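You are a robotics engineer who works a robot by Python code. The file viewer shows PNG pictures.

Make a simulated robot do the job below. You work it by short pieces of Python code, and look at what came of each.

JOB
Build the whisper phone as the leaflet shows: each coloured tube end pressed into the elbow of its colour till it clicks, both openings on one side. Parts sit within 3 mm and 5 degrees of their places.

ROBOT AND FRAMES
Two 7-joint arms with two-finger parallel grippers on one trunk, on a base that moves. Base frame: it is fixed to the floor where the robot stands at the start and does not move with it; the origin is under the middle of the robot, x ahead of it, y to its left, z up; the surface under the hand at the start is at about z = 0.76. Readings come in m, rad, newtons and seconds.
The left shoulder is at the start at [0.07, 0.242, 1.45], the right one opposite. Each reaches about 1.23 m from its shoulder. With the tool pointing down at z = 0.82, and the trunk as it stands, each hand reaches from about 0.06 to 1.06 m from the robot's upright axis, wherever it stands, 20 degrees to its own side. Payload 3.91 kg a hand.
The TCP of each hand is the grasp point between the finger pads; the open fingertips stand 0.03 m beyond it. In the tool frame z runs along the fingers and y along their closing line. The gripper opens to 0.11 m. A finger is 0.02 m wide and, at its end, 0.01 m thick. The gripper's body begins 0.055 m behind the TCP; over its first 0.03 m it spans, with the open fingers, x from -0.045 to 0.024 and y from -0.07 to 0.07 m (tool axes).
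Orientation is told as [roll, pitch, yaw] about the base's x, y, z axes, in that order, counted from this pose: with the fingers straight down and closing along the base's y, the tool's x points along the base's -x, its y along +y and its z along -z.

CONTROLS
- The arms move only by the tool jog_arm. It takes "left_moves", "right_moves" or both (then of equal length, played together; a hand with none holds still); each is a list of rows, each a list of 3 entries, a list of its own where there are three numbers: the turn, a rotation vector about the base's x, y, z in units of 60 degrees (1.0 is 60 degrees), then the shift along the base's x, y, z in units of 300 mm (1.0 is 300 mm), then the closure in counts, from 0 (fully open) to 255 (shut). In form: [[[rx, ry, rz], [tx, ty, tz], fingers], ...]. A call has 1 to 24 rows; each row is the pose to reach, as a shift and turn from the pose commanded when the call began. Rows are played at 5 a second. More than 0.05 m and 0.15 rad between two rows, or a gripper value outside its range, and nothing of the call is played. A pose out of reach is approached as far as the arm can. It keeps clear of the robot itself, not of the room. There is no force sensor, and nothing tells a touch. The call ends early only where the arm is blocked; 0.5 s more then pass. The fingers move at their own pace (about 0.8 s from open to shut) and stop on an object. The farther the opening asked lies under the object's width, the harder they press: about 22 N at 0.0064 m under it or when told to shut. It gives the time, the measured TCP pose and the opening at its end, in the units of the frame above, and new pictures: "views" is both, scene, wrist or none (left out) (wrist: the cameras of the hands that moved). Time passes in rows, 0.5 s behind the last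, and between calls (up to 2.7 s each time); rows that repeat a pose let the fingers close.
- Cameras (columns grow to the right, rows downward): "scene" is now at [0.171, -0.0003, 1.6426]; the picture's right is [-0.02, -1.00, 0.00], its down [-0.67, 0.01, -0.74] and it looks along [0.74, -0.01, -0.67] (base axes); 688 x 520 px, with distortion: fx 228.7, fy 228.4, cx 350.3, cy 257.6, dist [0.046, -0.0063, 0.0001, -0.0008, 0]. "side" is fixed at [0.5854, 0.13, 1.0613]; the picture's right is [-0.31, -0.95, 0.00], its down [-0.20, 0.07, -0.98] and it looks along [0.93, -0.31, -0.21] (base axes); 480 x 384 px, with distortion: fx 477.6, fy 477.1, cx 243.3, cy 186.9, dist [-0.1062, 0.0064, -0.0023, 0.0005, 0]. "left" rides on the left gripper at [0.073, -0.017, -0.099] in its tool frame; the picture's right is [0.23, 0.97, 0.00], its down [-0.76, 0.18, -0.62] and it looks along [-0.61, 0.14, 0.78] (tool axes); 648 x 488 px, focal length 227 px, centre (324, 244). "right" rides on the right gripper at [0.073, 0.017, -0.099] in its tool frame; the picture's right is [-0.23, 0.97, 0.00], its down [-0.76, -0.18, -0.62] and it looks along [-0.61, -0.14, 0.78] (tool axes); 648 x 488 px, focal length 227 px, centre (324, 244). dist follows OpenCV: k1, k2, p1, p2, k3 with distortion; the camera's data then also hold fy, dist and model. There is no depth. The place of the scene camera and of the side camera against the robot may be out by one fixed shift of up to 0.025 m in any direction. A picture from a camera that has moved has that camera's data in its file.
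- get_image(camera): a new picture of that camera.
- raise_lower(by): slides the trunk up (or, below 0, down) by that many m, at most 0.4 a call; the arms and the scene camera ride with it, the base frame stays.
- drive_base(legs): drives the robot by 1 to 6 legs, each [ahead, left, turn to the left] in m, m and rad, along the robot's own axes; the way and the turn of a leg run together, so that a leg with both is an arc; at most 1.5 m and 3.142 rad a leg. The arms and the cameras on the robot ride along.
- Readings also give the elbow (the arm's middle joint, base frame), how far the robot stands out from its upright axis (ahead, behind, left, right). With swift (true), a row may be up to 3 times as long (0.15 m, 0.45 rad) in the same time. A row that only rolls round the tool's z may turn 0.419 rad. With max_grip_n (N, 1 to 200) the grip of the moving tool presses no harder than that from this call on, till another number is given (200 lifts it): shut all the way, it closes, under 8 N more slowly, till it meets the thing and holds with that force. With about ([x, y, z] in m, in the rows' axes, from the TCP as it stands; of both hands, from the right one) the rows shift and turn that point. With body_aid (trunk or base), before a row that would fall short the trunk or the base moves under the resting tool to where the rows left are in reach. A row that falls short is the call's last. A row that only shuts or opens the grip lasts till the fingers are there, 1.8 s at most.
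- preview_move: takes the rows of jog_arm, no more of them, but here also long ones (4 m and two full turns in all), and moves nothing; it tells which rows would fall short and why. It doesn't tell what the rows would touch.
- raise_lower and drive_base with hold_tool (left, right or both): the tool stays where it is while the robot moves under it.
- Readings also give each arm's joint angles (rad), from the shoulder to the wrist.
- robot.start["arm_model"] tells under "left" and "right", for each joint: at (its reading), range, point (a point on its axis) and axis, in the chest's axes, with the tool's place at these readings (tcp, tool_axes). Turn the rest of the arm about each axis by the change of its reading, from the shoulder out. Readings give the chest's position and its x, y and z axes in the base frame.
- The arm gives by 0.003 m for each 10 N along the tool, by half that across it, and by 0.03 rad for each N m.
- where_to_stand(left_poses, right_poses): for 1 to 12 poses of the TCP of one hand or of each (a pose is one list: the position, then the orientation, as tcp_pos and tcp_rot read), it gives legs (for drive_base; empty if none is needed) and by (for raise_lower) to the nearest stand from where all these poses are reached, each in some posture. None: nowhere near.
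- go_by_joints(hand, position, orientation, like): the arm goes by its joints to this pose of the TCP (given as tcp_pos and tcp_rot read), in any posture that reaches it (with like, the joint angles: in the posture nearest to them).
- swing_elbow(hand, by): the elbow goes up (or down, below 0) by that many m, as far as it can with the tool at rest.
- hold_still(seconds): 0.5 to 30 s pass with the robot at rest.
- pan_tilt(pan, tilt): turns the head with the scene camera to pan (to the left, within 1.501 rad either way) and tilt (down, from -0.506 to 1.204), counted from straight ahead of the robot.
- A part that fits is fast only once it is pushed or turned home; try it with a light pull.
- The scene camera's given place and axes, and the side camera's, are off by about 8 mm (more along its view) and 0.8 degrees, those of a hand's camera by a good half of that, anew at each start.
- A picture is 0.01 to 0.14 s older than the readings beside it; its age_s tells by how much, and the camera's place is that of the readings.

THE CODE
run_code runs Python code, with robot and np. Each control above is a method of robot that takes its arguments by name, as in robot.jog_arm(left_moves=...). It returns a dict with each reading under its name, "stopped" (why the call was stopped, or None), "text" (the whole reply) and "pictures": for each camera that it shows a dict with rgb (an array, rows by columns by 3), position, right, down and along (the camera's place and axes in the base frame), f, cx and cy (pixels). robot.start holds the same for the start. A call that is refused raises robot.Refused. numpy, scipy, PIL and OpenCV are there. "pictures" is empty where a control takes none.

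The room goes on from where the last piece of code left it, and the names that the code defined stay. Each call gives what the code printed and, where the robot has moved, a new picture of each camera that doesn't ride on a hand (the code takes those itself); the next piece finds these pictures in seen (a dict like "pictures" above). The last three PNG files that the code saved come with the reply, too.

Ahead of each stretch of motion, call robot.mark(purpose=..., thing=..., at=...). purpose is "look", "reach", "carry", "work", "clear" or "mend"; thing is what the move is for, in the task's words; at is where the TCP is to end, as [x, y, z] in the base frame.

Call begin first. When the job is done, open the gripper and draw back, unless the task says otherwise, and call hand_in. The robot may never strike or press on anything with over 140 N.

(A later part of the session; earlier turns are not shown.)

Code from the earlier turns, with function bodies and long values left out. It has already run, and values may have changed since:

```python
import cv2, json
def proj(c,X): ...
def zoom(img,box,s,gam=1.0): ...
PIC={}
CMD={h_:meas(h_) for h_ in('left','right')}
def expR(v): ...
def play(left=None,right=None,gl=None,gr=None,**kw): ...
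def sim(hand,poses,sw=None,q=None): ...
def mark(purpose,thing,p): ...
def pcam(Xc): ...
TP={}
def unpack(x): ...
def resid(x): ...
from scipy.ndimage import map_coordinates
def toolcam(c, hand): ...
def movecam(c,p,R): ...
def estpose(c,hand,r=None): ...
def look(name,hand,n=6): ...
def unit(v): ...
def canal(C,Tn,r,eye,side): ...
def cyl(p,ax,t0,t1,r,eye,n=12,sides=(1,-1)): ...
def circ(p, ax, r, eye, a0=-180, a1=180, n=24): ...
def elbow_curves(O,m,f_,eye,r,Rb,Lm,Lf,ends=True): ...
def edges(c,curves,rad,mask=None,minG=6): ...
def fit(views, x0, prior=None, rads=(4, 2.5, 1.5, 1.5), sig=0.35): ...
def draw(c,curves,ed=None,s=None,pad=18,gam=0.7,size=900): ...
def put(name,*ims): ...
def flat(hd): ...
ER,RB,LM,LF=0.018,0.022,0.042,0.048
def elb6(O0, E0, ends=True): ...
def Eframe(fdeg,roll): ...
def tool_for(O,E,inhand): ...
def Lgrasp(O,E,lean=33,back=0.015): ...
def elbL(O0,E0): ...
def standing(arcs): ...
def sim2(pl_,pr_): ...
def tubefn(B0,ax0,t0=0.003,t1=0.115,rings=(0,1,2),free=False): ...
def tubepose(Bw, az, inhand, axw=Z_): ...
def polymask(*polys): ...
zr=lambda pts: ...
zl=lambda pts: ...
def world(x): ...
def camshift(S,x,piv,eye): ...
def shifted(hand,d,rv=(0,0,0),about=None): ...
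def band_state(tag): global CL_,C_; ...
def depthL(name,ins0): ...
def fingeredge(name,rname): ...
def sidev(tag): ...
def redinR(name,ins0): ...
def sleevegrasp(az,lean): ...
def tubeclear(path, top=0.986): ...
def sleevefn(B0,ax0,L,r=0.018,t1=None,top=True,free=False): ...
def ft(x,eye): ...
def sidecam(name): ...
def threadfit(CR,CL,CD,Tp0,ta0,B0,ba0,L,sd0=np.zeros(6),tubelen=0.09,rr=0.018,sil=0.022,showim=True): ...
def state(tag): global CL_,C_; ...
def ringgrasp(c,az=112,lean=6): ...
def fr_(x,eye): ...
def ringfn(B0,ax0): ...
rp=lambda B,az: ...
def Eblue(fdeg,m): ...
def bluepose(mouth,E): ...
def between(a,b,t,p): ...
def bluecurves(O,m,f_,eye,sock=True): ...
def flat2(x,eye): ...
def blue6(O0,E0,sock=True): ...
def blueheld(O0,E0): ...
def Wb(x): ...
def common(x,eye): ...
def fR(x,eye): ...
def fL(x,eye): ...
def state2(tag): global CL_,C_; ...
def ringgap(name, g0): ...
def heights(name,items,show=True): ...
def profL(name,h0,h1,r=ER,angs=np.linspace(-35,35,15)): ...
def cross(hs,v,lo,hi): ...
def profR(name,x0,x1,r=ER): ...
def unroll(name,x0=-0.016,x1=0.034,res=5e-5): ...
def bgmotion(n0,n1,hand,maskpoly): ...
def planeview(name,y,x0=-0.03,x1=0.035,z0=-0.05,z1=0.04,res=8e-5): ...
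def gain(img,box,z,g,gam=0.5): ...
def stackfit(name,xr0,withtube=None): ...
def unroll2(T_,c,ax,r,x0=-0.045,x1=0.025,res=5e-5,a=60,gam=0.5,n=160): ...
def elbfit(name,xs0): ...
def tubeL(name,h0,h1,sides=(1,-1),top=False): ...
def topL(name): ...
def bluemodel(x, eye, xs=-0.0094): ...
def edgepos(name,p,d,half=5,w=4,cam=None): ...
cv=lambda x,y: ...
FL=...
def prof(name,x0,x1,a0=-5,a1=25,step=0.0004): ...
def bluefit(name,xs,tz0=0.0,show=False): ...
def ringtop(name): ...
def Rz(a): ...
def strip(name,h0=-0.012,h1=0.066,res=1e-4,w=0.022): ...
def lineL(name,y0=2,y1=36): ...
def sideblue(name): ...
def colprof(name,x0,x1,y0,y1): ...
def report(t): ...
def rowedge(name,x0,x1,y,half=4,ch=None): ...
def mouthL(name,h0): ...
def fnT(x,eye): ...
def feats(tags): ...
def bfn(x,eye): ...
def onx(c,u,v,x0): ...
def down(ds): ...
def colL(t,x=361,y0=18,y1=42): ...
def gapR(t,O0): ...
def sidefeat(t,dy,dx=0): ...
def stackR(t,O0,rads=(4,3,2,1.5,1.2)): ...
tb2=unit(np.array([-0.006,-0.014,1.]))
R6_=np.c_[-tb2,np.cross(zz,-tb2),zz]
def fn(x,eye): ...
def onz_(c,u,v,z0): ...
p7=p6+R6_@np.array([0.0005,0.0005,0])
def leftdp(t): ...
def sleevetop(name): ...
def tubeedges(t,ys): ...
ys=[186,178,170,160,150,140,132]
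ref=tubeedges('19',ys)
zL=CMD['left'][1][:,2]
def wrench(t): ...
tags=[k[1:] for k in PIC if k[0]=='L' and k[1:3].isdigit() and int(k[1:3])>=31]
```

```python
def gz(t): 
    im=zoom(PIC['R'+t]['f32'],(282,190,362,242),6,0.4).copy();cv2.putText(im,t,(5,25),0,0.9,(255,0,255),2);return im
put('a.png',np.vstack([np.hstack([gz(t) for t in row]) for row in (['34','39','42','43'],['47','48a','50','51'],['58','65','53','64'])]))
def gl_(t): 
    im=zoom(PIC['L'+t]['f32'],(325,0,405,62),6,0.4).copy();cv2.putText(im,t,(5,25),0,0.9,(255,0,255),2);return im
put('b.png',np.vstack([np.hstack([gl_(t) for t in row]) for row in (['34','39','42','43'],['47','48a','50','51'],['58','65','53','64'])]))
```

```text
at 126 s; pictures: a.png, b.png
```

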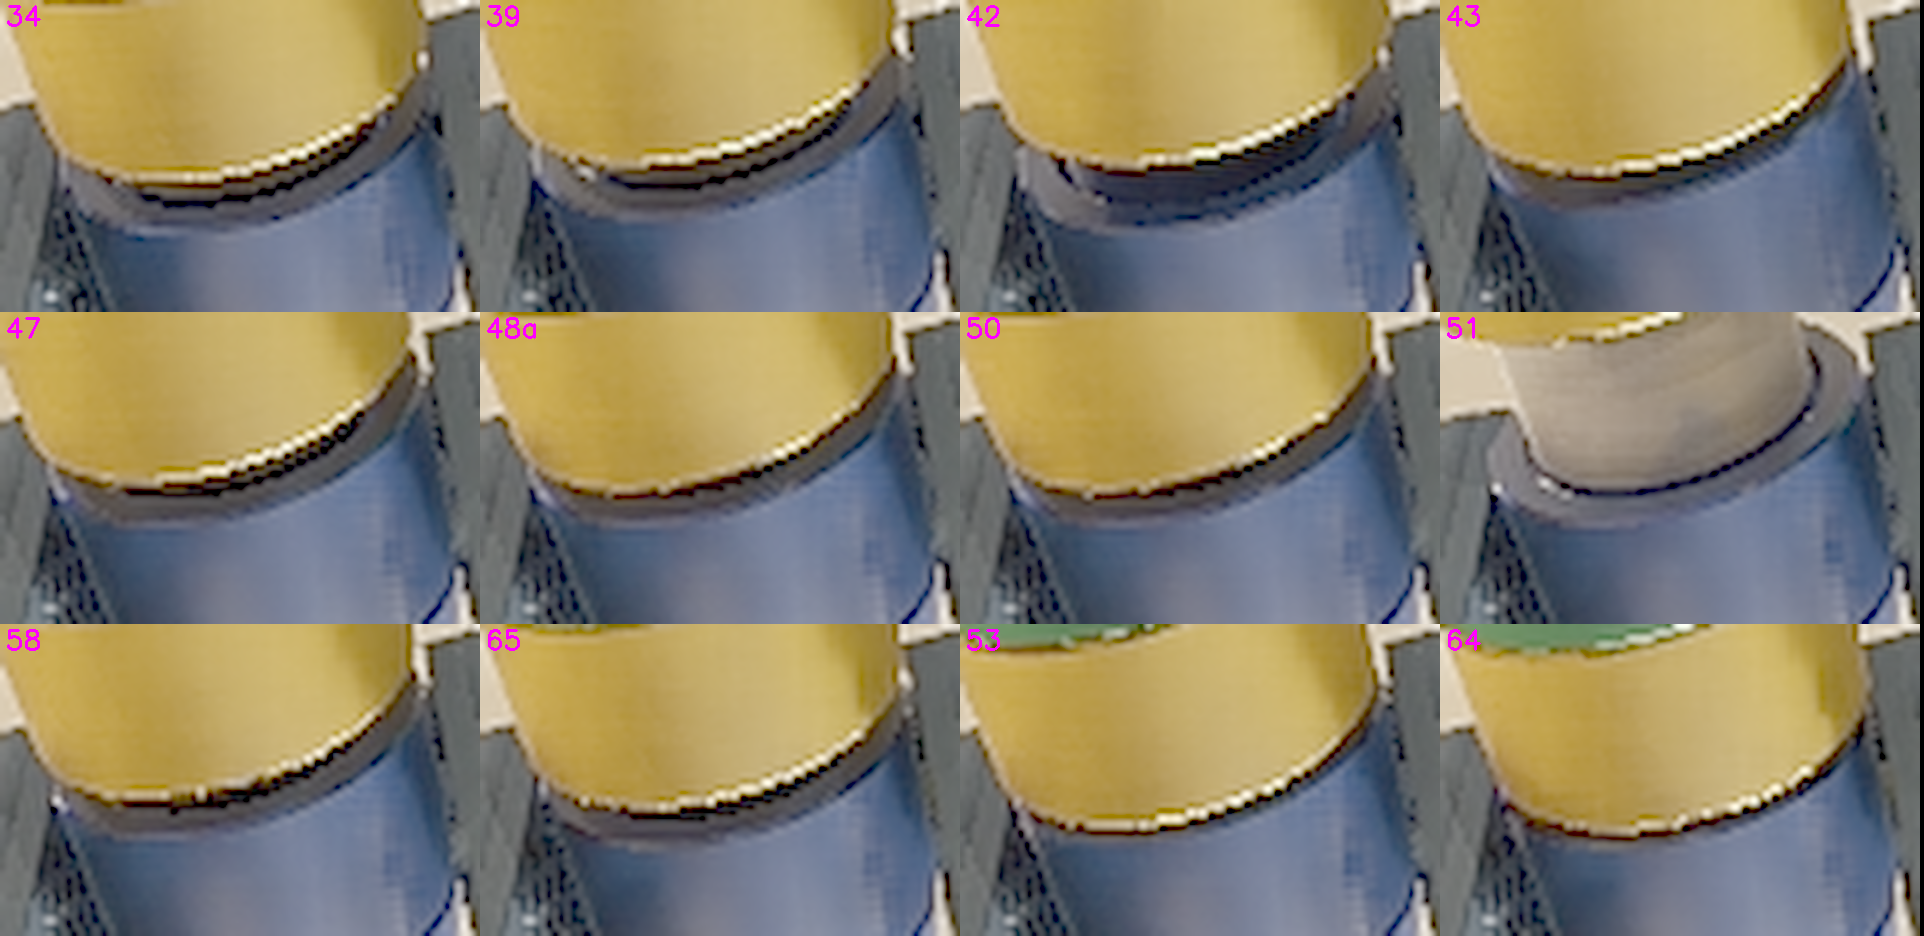

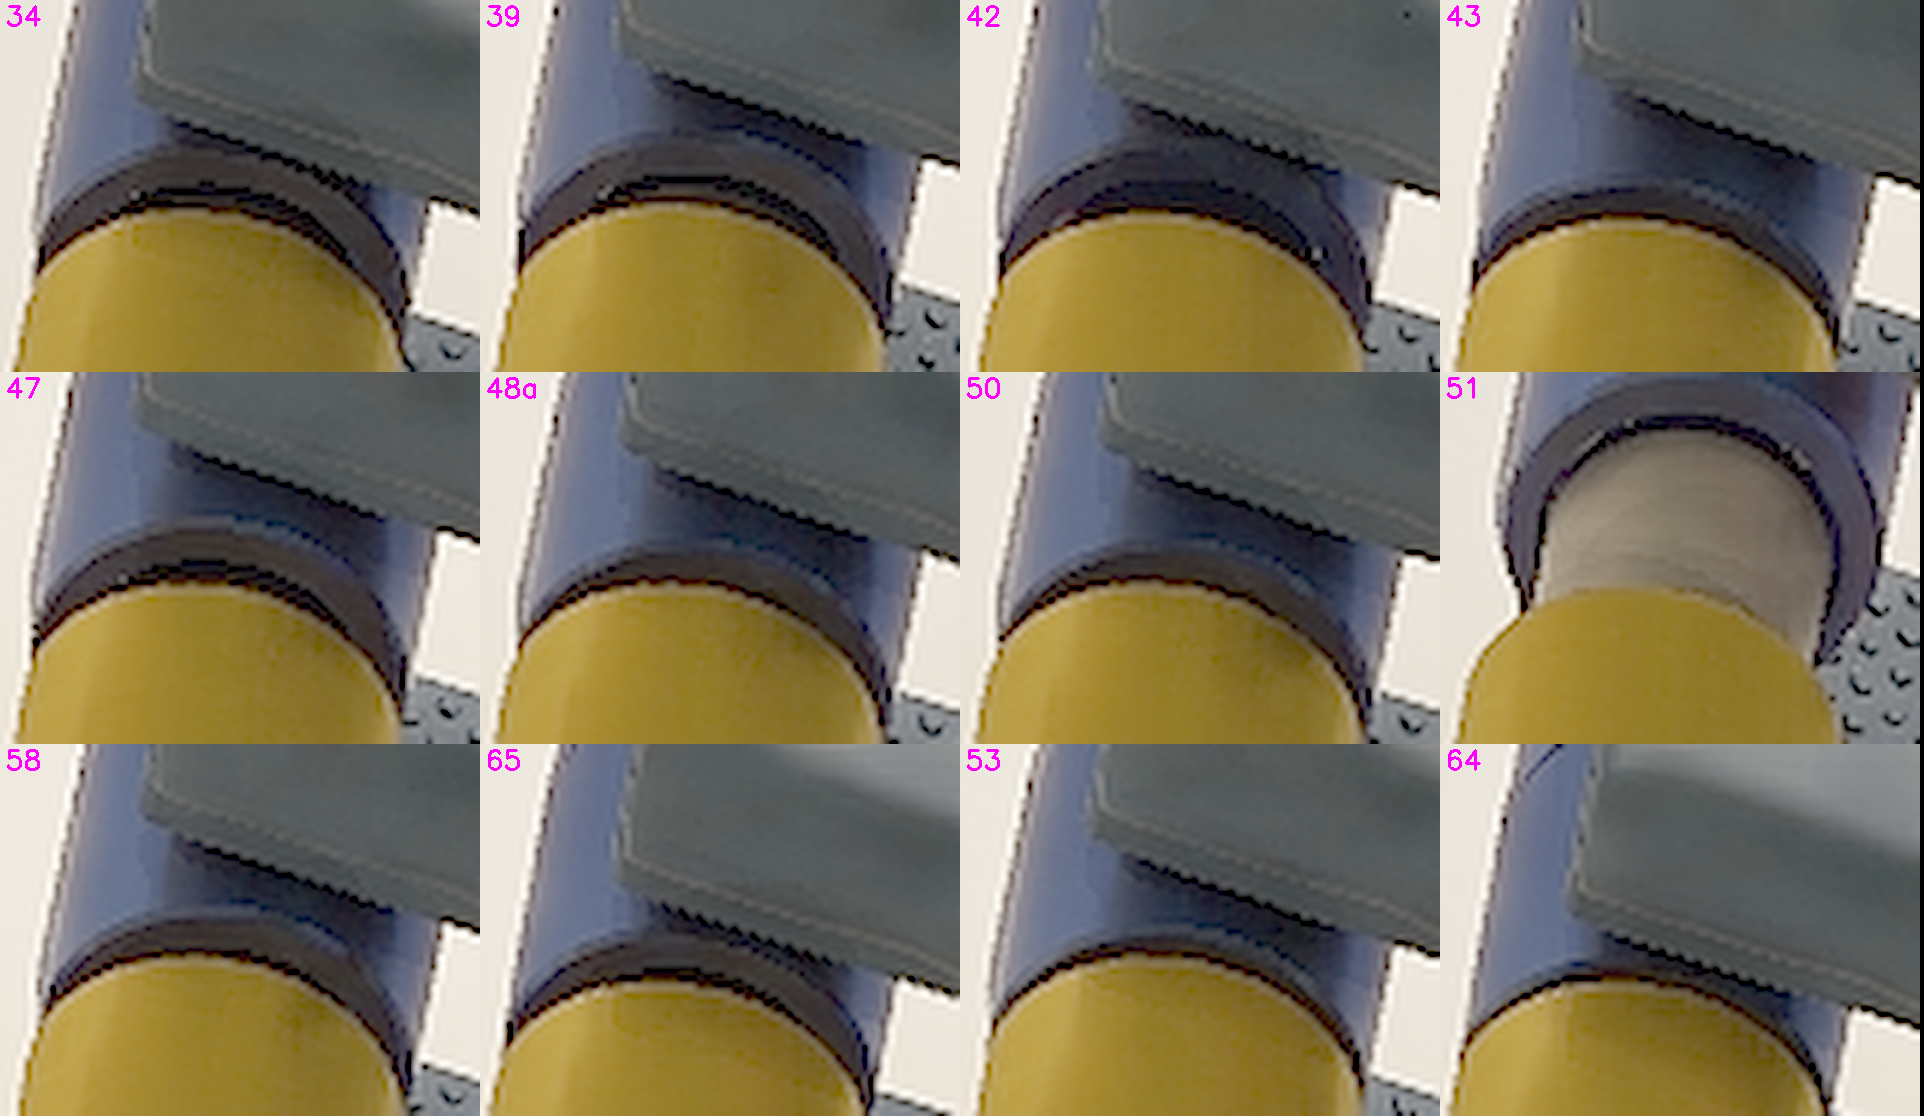

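```python
mark('mend','loose joint: part it to press it anew',p7+0.012*tb2)
r=play(right=[(p7+d*1e-3*tb2,R6_) for d in (7,12)])
state2('66');print(wrench('66'))
put('a.png',zoom(PIC['R66']['f32'],(262,150,382,262),7,0.5),zoom(PIC['L66']['f32'],(315,0,415,90),8,0.5))
```

```text
t 126.5 stopped: None stand [ 0.782  0.313 -0.598  1.45 ]
  left [ 1.1122 -0.0449  0.8609] err [-0.5 -1.7  0.7] [ 0.04 -0.01  0.2 ] w 0.0351 q [ 0.129  0.394 -1.194  1.576 -2.532 -0.932 -0.393] sw 34 clr 0.025 table
  right [ 1.0969 -0.0615  0.9872] err [-0.5 -0.   0.5] [-0.21  0.01 -0.14] w 0.0356 q [-0.386  0.696 -0.435  2.213 -0.55   0.098  0.949] sw 51 clr 0.117 table
["right joints allow a turn about the tool's z of: [3.84, -4.712]"]
(array([-0.38150925, -0.51425194, -0.0529972 ]), array([-0.01422051, -0.00020112,  0.00598812]), array([-0.0656457 ,  0.0379498 ,  0.00598812]))
at 127 s; pictures: scene, side, o.png, a.png
```

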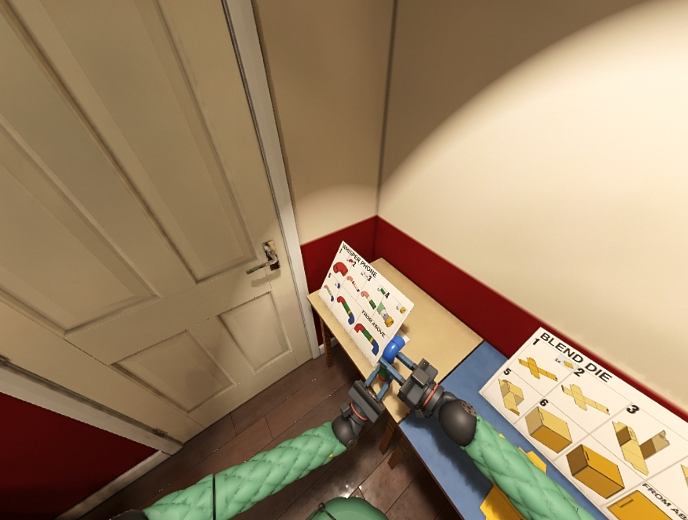

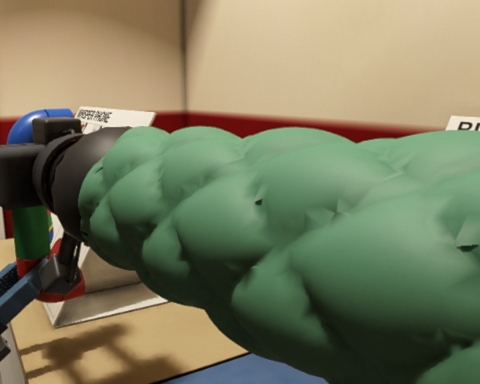

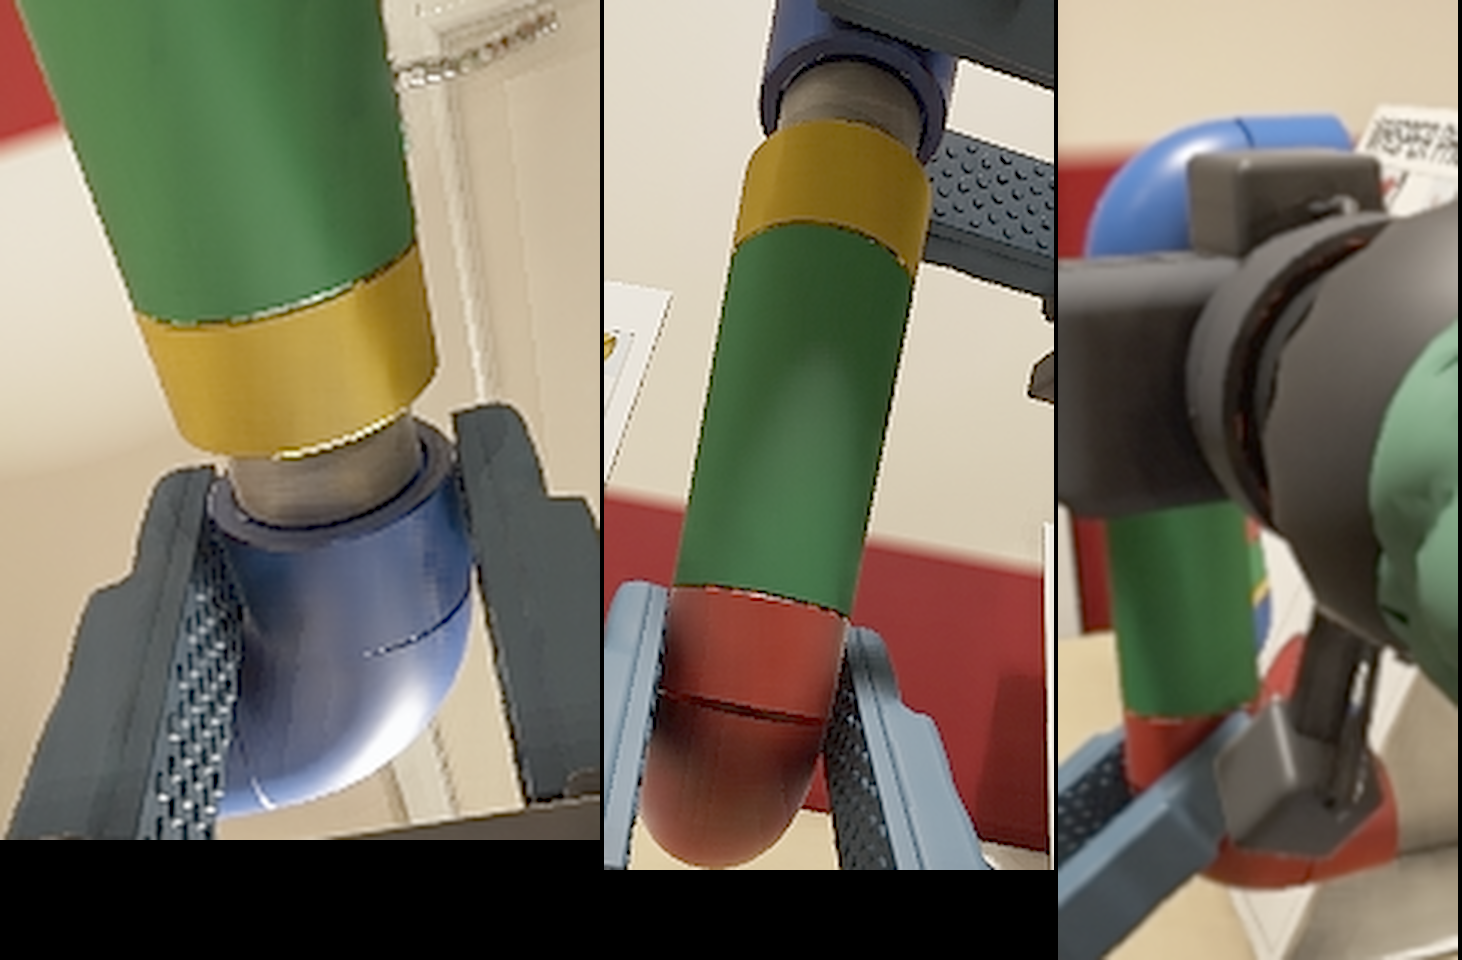

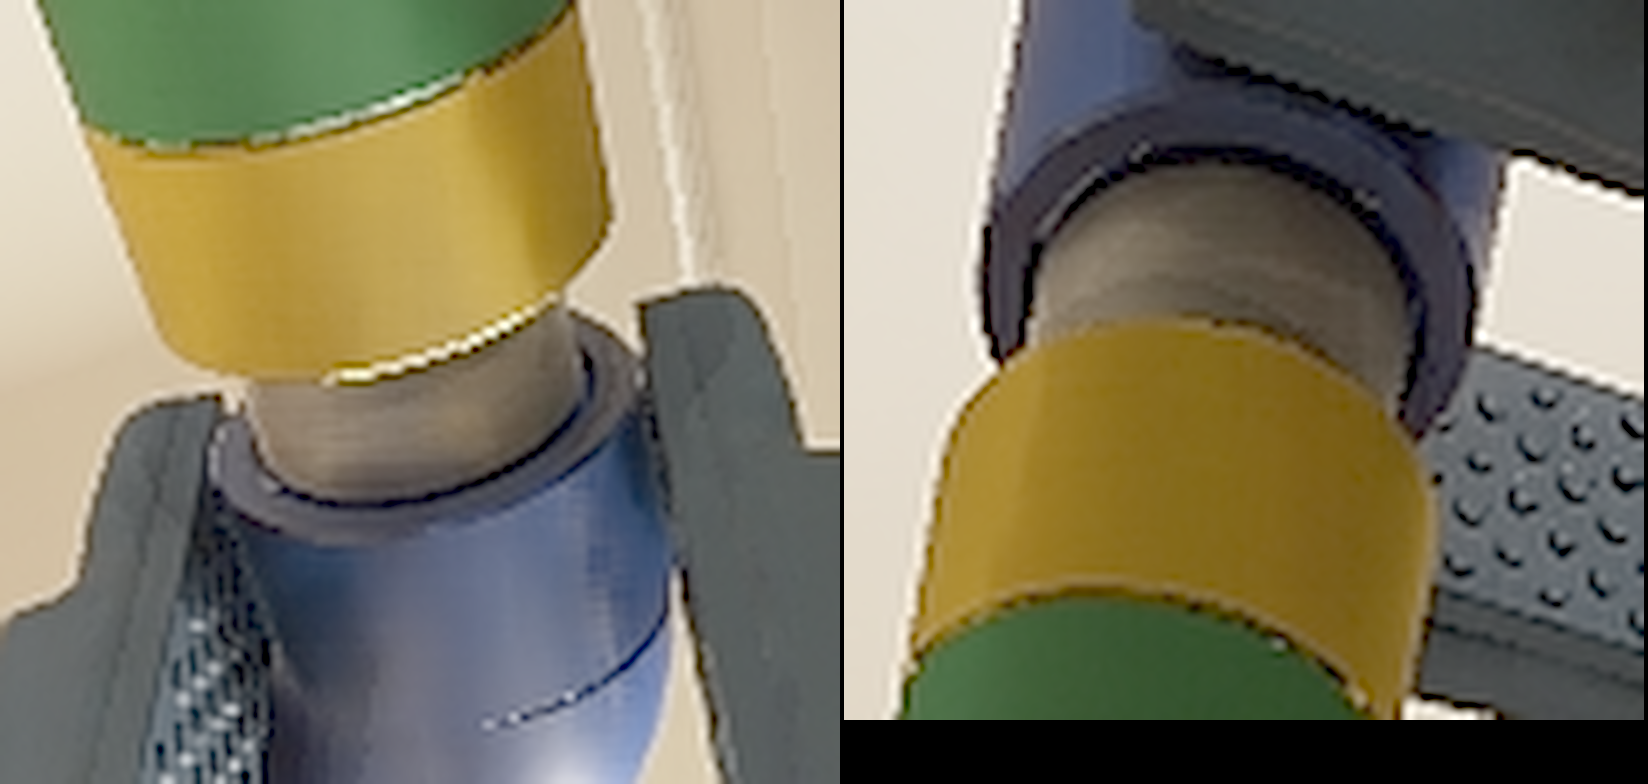

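```python
def seamx(name):
    T_=toolcam(PIC[name],'right');arc=circ(np.array([0,0,0.0177]),np.array([1.,0,0]),ER,T_['position'],25,55,15)[0]
    xs=np.arange(-0.014,-0.004,0.00005);v=np.array([map_coordinates(T_['f32'][...,0],proj(T_,arc+[x,0,0])[:,::-1].T,order=1).mean() for x in xs])
    return xs[np.argmin(v)]*1e3
for t in ['33','36','40','41','44','45','48d','48f','52','53','54','57','63','64']:
    print('%4s seam %6.2f ring %6.2f sleeve %6.2f  ring-seam %5.2f sleeve-seam %5.2f'%(t,seamx('R'+t),ringtop('R'+t),sleevetop('R'+t),ringtop('R'+t)-seamx('R'+t),sleevetop('R'+t)-seamx('R'+t)))
put('b.png',np.vstack([np.hstack([gl_(t) for t in row]) for row in (['33','36','40','41'],['44','45','48f','52'],['54','60','61','62'])]))
put('a.png',np.vstack([np.hstack([gz(t) for t in row]) for row in (['33','36','40','41'],['44','45','48f','52'],['54','57','63','64'])]))
```

```text
33 seam -10.55 ring  11.35 sleeve  28.50  ring-seam 21.90 sleeve-seam 39.05
  36 seam -10.95 ring  10.15 sleeve  27.55  ring-seam 21.10 sleeve-seam 38.50
  40 seam  -9.00 ring  12.50 sleeve  30.10  ring-seam 21.50 sleeve-seam 39.10
  41 seam  -9.40 ring  11.85 sleeve  29.55  ring-seam 21.25 sleeve-seam 38.95
  44 seam  -8.20 ring  13.25 sleeve  30.75  ring-seam 21.45 sleeve-seam 38.95
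  45 seam  -8.20 ring  13.20 sleeve  30.85  ring-seam 21.40 sleeve-seam 39.05
 48d seam  -8.15 ring  13.95 sleeve  30.85  ring-seam 22.10 sleeve-seam 39.00
 48f seam  -8.20 ring  14.05 sleeve  30.85  ring-seam 22.25 sleeve-seam 39.05
  52 seam  -8.50 ring  13.05 sleeve  30.30  ring-seam 21.55 sleeve-seam 38.80
  53 seam  -8.50 ring  13.10 sleeve  30.40  ring-seam 21.60 sleeve-seam 38.90
  54 seam  -8.40 ring  14.15 sleeve  31.00  ring-seam 22.55 sleeve-seam 39.40
  57 seam  -8.50 ring  14.00 sleeve  31.15  ring-seam 22.50 sleeve-seam 39.65
  63 seam  -8.50 ring  12.95 sleeve  29.85  ring-seam 21.45 sleeve-seam 38.35
  64 seam  -9.45 ring  11.90 sleeve  28.95  ring-seam 21.35 sleeve-seam 38.40
at 127 s; pictures: b.png, a.png
```

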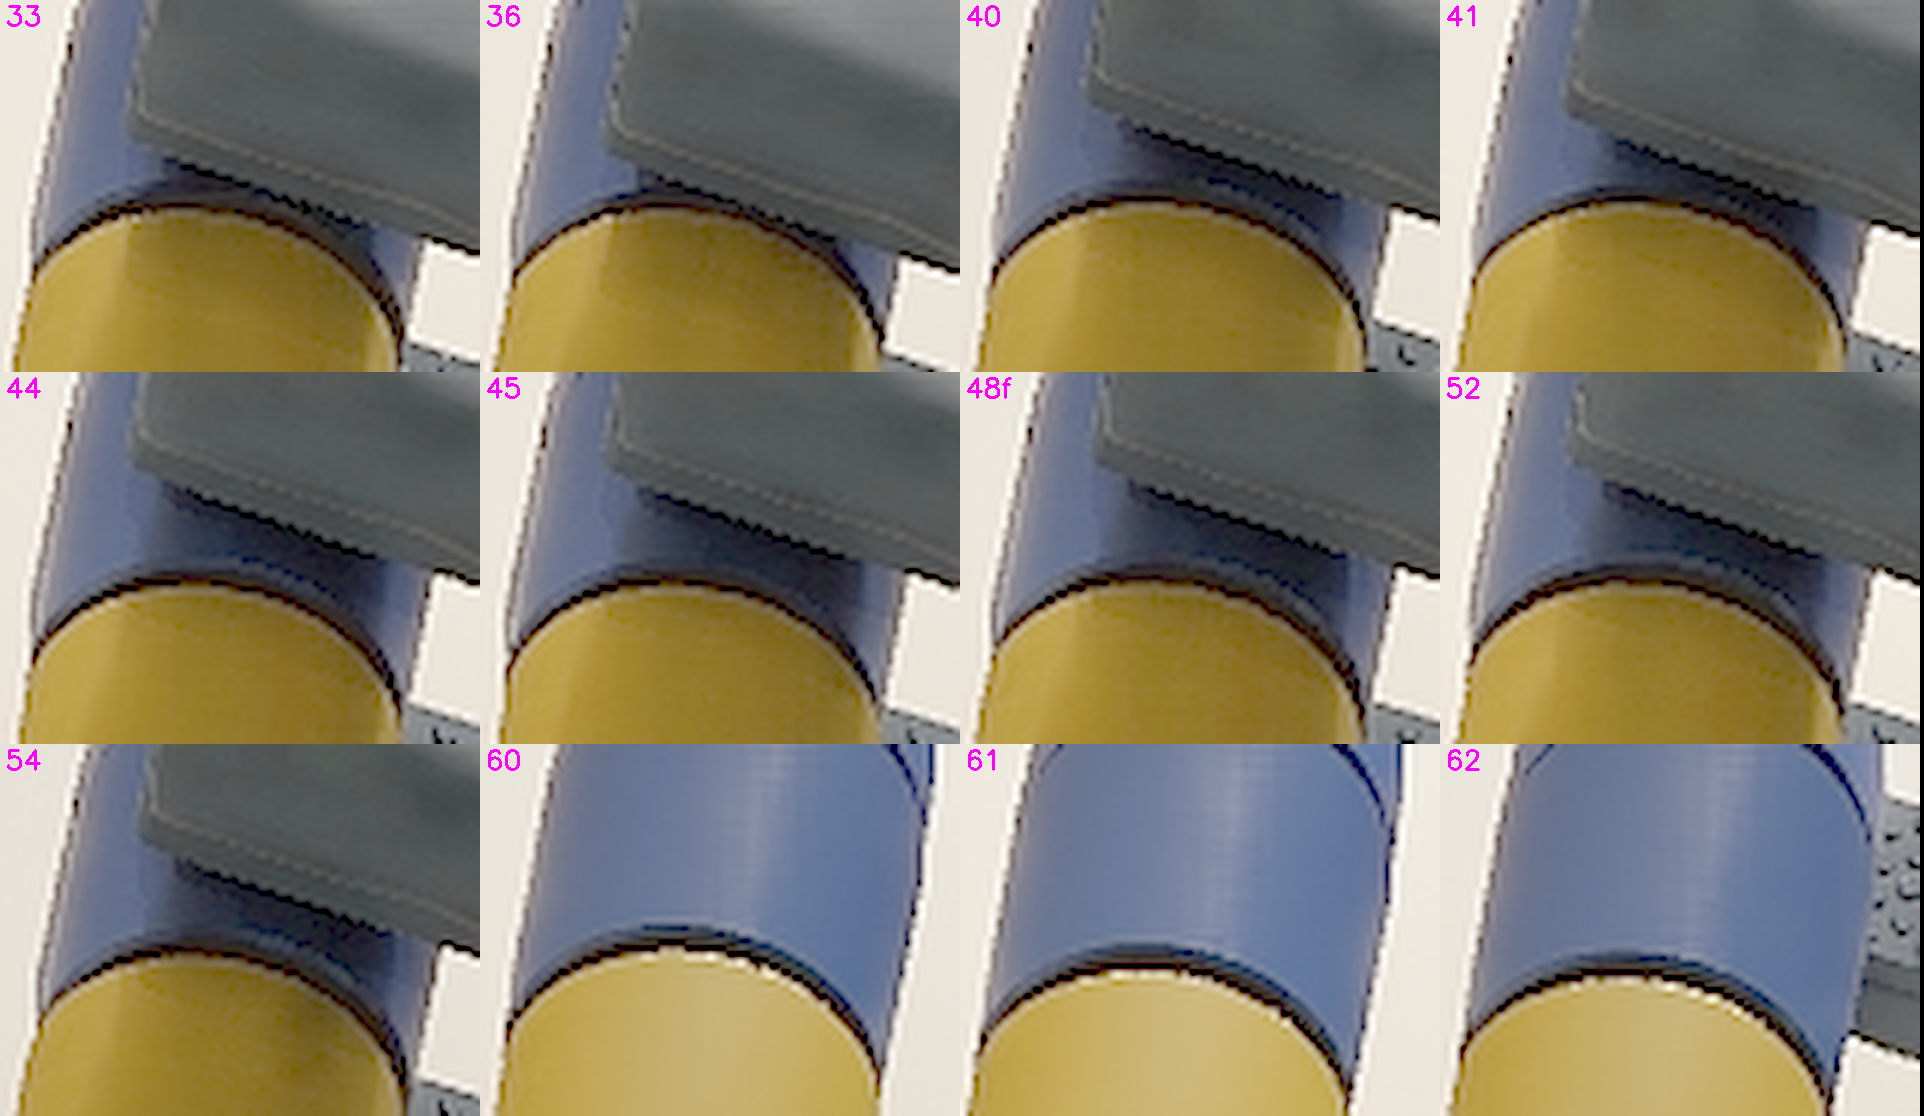

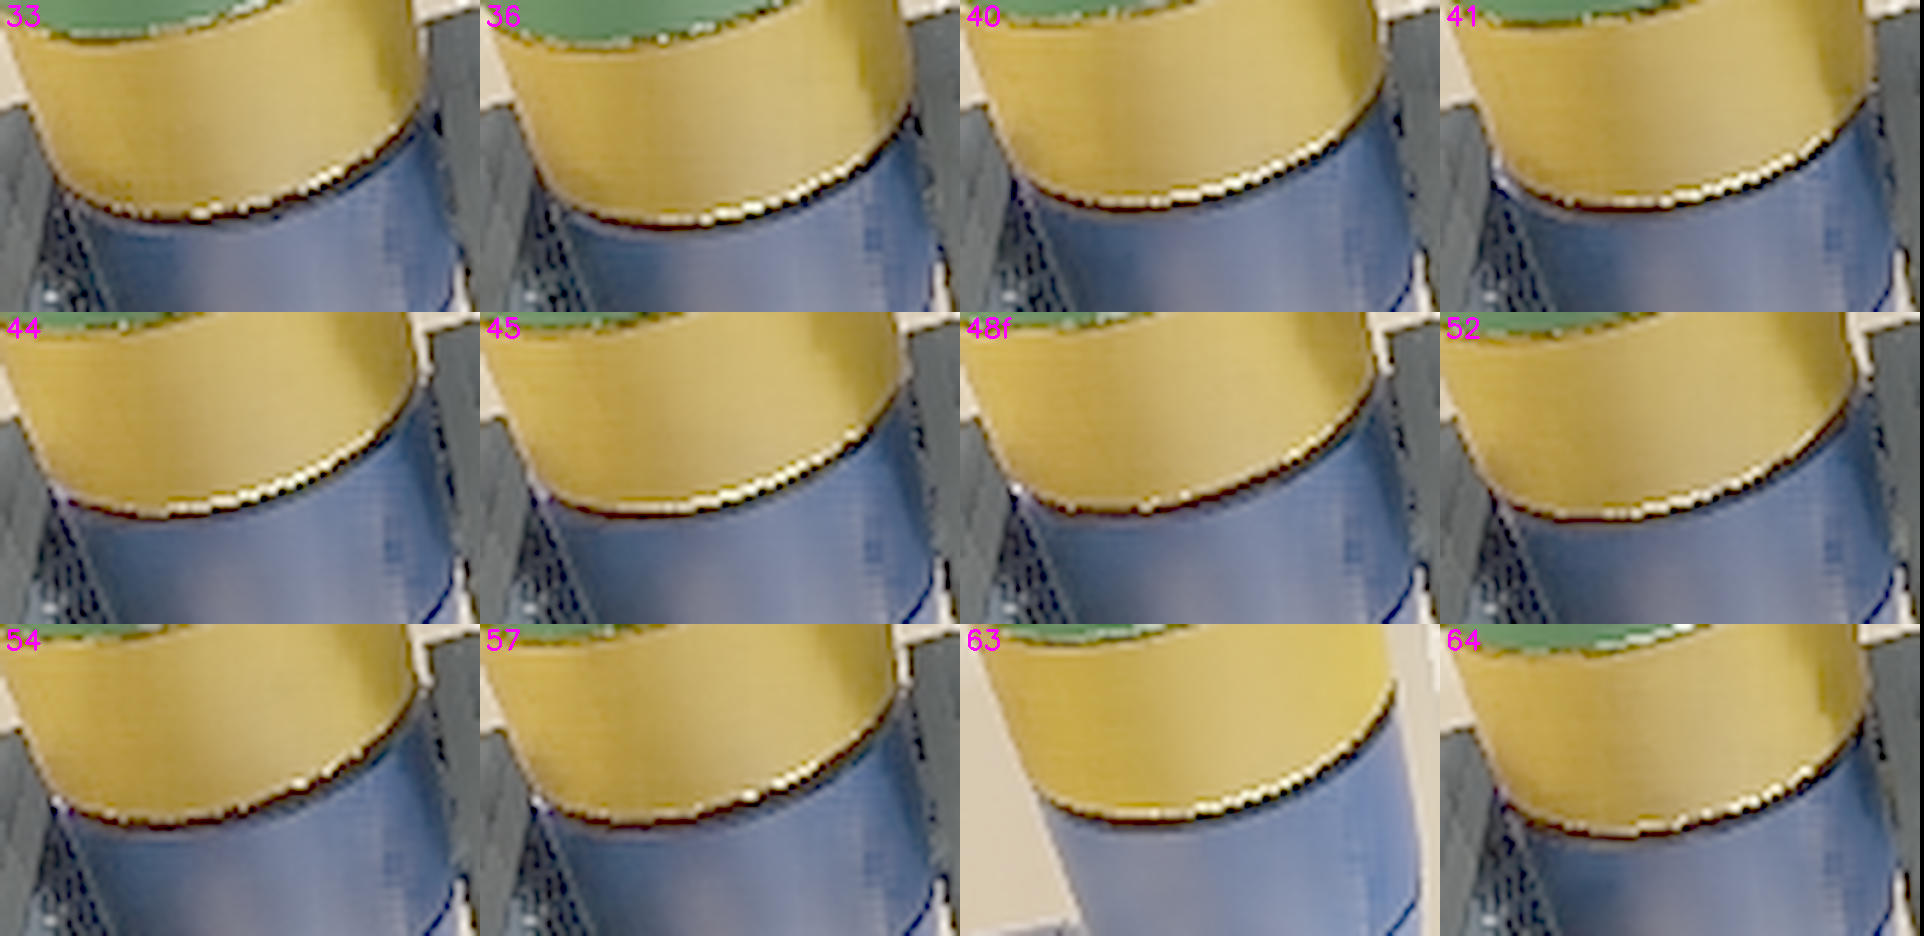

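```python
def gt(t): 
    im=zoom(PIC['L'+t]['f32'],(325,0,405,75),4,0.6).copy();cv2.putText(im,t,(5,25),0,0.9,(255,0,255),2);return im
put('a.png',np.vstack([np.hstack([gt(t) for t in row]) for row in (['18','19','20','21','22'],['23','25','27','28','31'])]))
for t in ['18','19','20','21','22','23','25','26','27','28','31']:
    print(t,'top',np.round(edgepos('L'+t,(368,2),(0,1),2,2),2),'L',np.round([edgepos('L'+t,(346.3-0.17*(y-15),y),(1,0.17),3,2) for y in (14,20,26)],2),'R',np.round([edgepos('L'+t,(390.5-0.17*(y-25),y),(1,0.17),3,2) for y in (22,28,34)],2))
```

```text
18 top -1.05 L [-2.12 -2.27 -2.3 ] R [-0.57 -0.31 -0.52]
19 top -1.0 L [-2.12 -2.27 -2.3 ] R [-0.57 -0.31 -0.52]
20 top -1.24 L [-2.27 -2.34 -2.3 ] R [ 2.   -0.3  -0.47]
21 top -1.01 L [-0.05  2.37 -1.6 ] R [-2.32  2.09 -0.11]
22 top -1.23 L [-2.31 -1.95 -1.55] R [ 0.99  2.32 -2.35]
23 top -1.02 L [-2.12 -2.26 -2.3 ] R [-0.55 -0.29 -0.5 ]
25 top -1.2 L [-2.29 -2.36 -2.3 ] R [-0.15 -0.01 -0.41]
26 top -0.84 L [-2.04  0.3  -2.06] R [-0.61 -2.19 -1.45]
27 top -0.43 L [ 2.24 -2.07 -2.08] R [2.09 1.59 0.98]
28 top -0.22 L [-2.11 -2.31 -2.3 ] R [-0.59 -0.35 -0.59]
31 top -0.81 L [-2.32 -2.3  -2.3 ] R [-0.46 -0.25 -0.14]
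at 127 s; pictures: a.png
```

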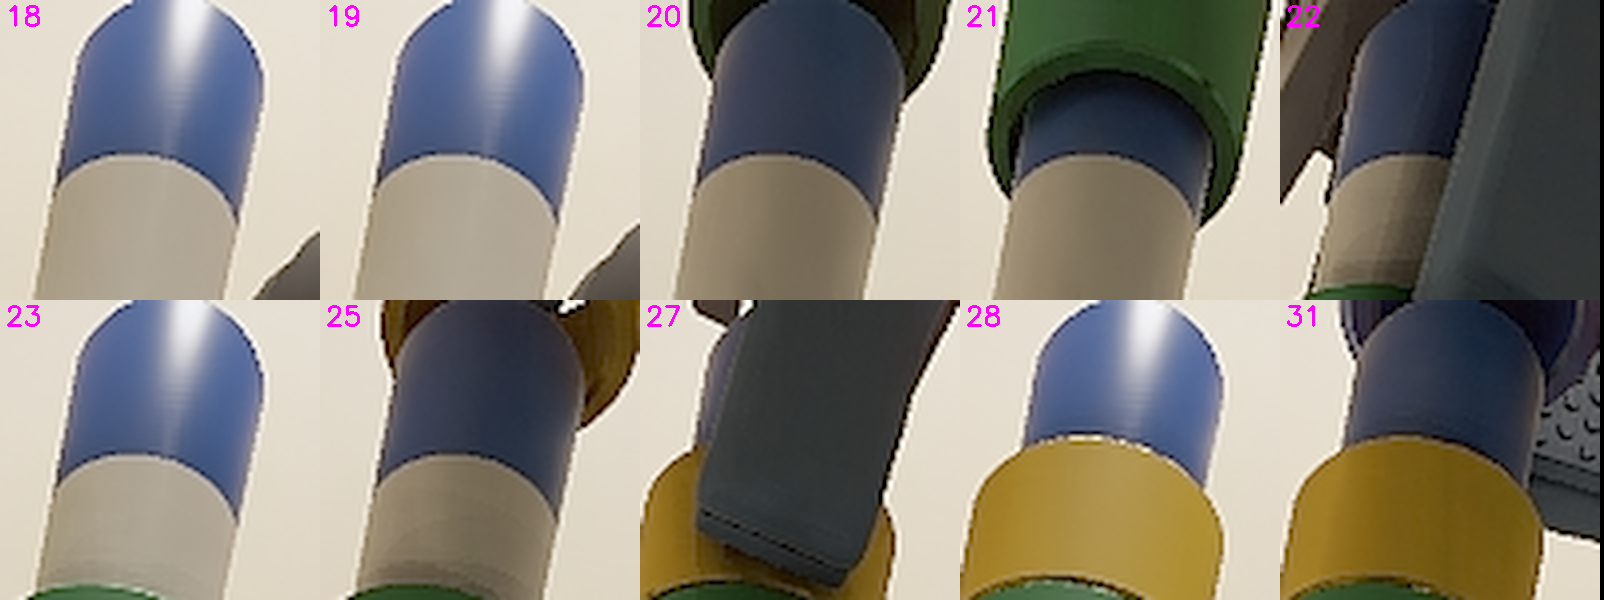

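```python
def gs(t):
    im=zoom(PIC['D'+t]['f32'],(0,105,80,165),4,0.7).copy();cv2.putText(im,t,(5,25),0,0.9,(255,0,255),2);return im
put('a.png',np.vstack([np.hstack([gs(t) for t in row]) for row in (['32','33','34','36','37','38'],['39','40','41','42','43','44'],['45','46','47','49','50','51'],['56','59','63','64','66','31'])]))
for t in ['33','34','36','38','39','40','41','42','43','44','45','47','49','51','52','56','58','63','64','66']:
    R_=TP['R'+t][1];print(t,'hand up axis',np.round(-R_[:,0][:2]*1e3),end=' | ')
```

```text
33 hand up axis [-13.  -6.] | 34 hand up axis [-7. -1.] | 36 hand up axis [-21.  -4.] | 38 hand up axis [-14.   5.] | 39 hand up axis [-8.  2.] | 40 hand up axis [-11.   0.] | 41 hand up axis [-23.  -2.] | 42 hand up axis [-9.  6.] | 43 hand up axis [-12.   2.] | 44 hand up axis [-10. -39.] | 45 hand up axis [ -4. -37.] | 47 hand up axis [ -3. -32.] | 49 hand up axis [ -3. -40.] | 51 hand up axis [ -2. -38.] | 52 hand up axis [-10. -38.] | 56 hand up axis [ -2. -35.] | 58 hand up axis [ -1. -36.] | 63 hand up axis [ -9. -12.] | 64 hand up axis [ -8. -13.] | 66 hand up axis [ -7. -11.] |
at 127 s; pictures: a.png
```

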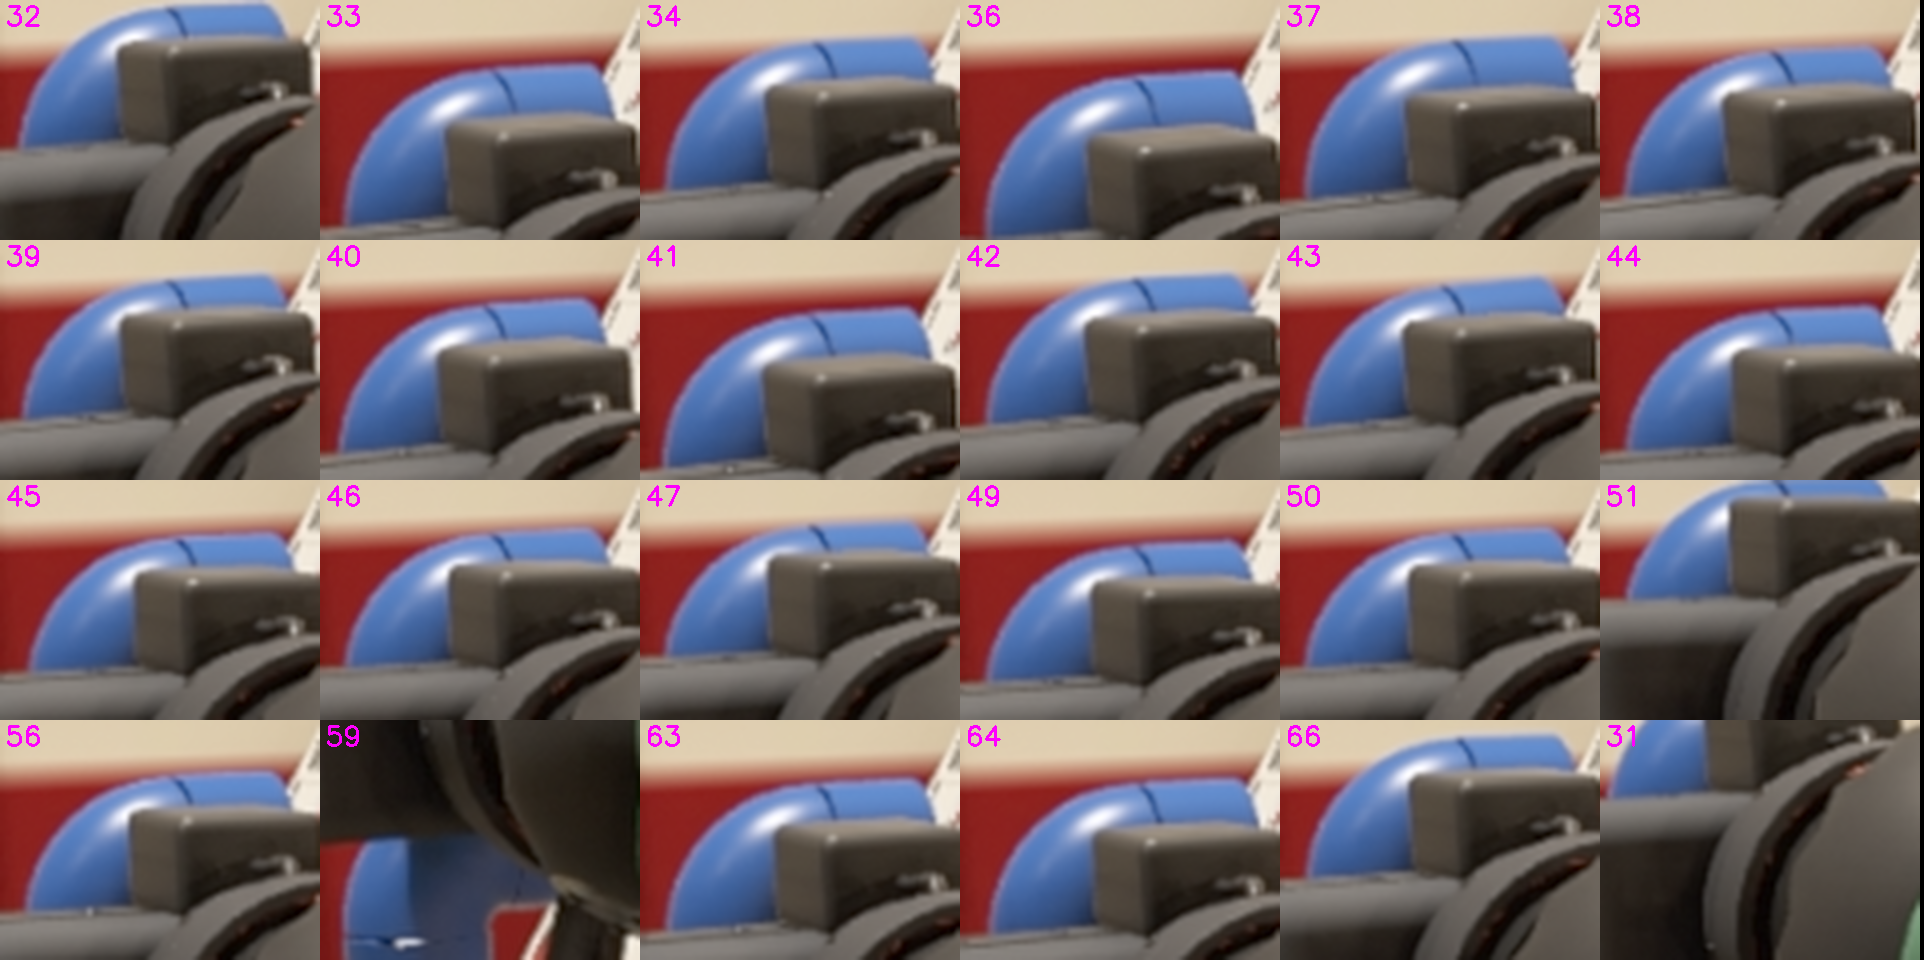

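```python
def topslope(t):
    im=PIC['D'+t]['f32'];b=im[...,2]-im[...,0];xs=np.arange(49,64);ys=[]
    for x in xs:
        col=b[100:140,x];hi=col.max();lo=np.median(col[:3]) if col[:3].max()<0 else -45
        th=(hi+lo)/2;i=np.argmax(col>th);ys.append(100+i-1+(th-col[i-1])/(col[i]-col[i-1]))
    p=np.polyfit(xs-56,ys,1)
    # left flank 28 px below the top
    y=int(round(p[1]+26));row=b[y,:20];th=(row.max()+row[:3].mean())/2;i=np.argmax(row>th);xl=i-1+(th-row[i-1])/(row[i]-row[i-1])
    xl+=(y-(p[1]+26))*0.3
    return p,xl
for t in ['32','33','34','36','37','38','39','40','41','42','43','44','45','46','47','49','50','51','56','63','64','66']:
    p,xl=topslope(t);F,Mr,Mb=wrench(t);print('%3s slope %5.1f deg  y %6.2f  left %5.2f  hand roll %5.1f'%(t,np.degrees(p[0]),p[1],xl,np.degrees(TP['R'+t][1][1,0])),np.round(F,1),np.round(Mr,2))
```

```text
32 slope  -2.2 deg  y 105.41  left  6.80  hand roll  -0.3 [ 0.3 -0.1 -0.4] [ 0.01 -0.01 -0.01]
 33 slope  -2.9 deg  y 121.28  left  8.21  hand roll   0.3 [  0.4  -1.2 -19.5] [ 0.04 -0.    0.04]
 34 slope  -2.1 deg  y 114.21  left  8.30  hand roll   0.0 [-1.2 -1.2  2.5] [-0.01 -0.01  0.  ]
 36 slope  -3.3 deg  y 123.04  left  8.49  hand roll   0.2 [  0.9  -1.7 -26.4] [ 0.04  0.03 -0.01]
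 37 slope  -3.0 deg  y 113.84  left  8.14  hand roll  -0.0 [-0.3 -0.6  2.8] [-0.01 -0.   -0.01]
 38 slope  -2.4 deg  y 116.78  left  7.98  hand roll  -0.3 [ 0.6 -0.3 -1.2] [-0.01 -0.02 -0.01]
 39 slope  -2.9 deg  y 113.46  left  7.43  hand roll  -0.1 [-0.4 -3.2  1.1] [-0.03  0.    0.01]
 40 slope  -4.0 deg  y 119.93  left  6.90  hand roll  -0.0 [  1.1  -1.2 -13.3] [-0.11 -0.02 -0.01]
 41 slope  -3.4 deg  y 122.38  left  7.87  hand roll   0.1 [ -0.8  -1.1 -24. ] [-0.08 -0.04  0.01]
 42 slope  -2.3 deg  y 113.33  left  8.37  hand roll  -0.3 [-0.4 -0.2  1.8] [ 0.   -0.    0.01]
 43 slope  -5.6 deg  y 114.31  left  7.90  hand roll  -0.1 [ 1.  -0.6 -0.9] [ 0.03 -0.02 -0.02]
 44 slope  -2.4 deg  y 121.82  left  8.31  hand roll   2.3 [  0.1   0.1 -19.4] [ 0.07 -0.02  0.01]
 45 slope  -1.8 deg  y 118.47  left  8.93  hand roll   2.1 [-0.8 -0.2 -1.3] [0.08 0.04 0.02]
 46 slope  -2.8 deg  y 117.31  left  7.81  hand roll   2.0 [-1.8  0.9  2. ] [-0.    0.01  0.01]
 47 slope  -2.1 deg  y 115.28  left  7.63  hand roll   1.9 [-2.5  0.6  1.4] [0.   0.03 0.03]
 49 slope  -2.0 deg  y 120.40  left  8.22  hand roll   2.3 [ -0.5  -0.5 -11.8] [ 0.07 -0.01  0.03]
 50 slope  -2.8 deg  y 117.13  left  7.75  hand roll   2.0 [-1.5  1.  -1.7] [-0.01 -0.   -0.01]
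 51 slope  -1.5 deg  y 103.66  left  7.45  hand roll   2.2 [-1.1 -0.6 -0.2] [-0.02 -0.01  0.01]
 56 slope  -2.7 deg  y 117.95  left  8.02  hand roll   2.0 [-1.7  1.8  1.9] [0.04 0.01 0.01]
 63 slope  -2.7 deg  y 119.91  left  8.57  hand roll   0.7 [ 0.1  0.6 -0.1] [ 0.01 -0.01 -0.  ]
 64 slope  -2.7 deg  y 119.84  left  9.48  hand roll   0.7 [-0.1  0.3  0.3] [ 0.01 -0.01  0.01]
 66 slope  -1.8 deg  y 108.40  left  8.34  hand roll   0.6 [-0.4 -0.5 -0.1] [-0.01 -0.    0.01]
at 127 s; pictures: none, as the robot has not moved
```

```python
ea=R6_[:,2].copy();wj=unit(np.cross(tb2,ea));Cj=p7+0.019*ea-0.0975*tb2
def jam(th,extra,d,pull=0.):
    Q=expR(np.radians(th)*wj);return Cj+Q@(p7+(d+pull)*1e-3*tb2-Cj)+extra*1e-3*ea,Q@R6_
tgt=jam(4.0,1.0,6)
path=[jam(1.2,0,8),jam(2.8,0.4,6.3),tgt];sim('right',path)
mark('mend','blue elbow: take it off to press the tube into the red elbow again',tgt[0])
r=play(right=path,max_grip_n=200)
state2('67');print(np.round(wrench('67'),2));feats(['66','67'])
```

```text
sim 3 rows; clr 0.112 table margin 0.3 arm-arm 0.084 sw 55 [-0.3   0.76 -0.54  2.21 -0.54 -0.01  0.98]
t 127.6 stopped: None stand [ 0.782  0.312 -0.598  1.45 ]
  left [ 1.1124 -0.0451  0.8609] err [-0.3 -1.9  0.7] [ 0.09  0.06 -0.11] w 0.0351 q [ 0.129  0.394 -1.192  1.576 -2.531 -0.93  -0.391] sw 34 clr 0.025 table
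  right [ 1.1051 -0.061   0.9803] err [-0.5 -1.1 -1.5] [ 0.24  0.11 -0.06] w 0.0351 q [-0.312  0.764 -0.524  2.224 -0.532 -0.007  0.977] sw 55 clr 0.122 table
["right joints allow a turn about the tool's z of: [5.411, -5.061]"]
[[ 1.79 -1.97 -0.74]
 [-0.04  0.07 -0.02]
 [-0.24 -0.11 -0.02]]
    red bottom  red mouth       seam sleeve top   ring top   sleeve L   sleeve R     ring L     blue L     blue R
  66      2.26       2.37       1.06       2.00      -0.82      -0.85      -1.62      -1.30      -0.67      -0.99
  67      2.24       2.33       1.06      -0.65       2.22       1.66      -0.17      -0.33      -1.47       2.05
at 128 s; pictures: scene, side, o.png
```

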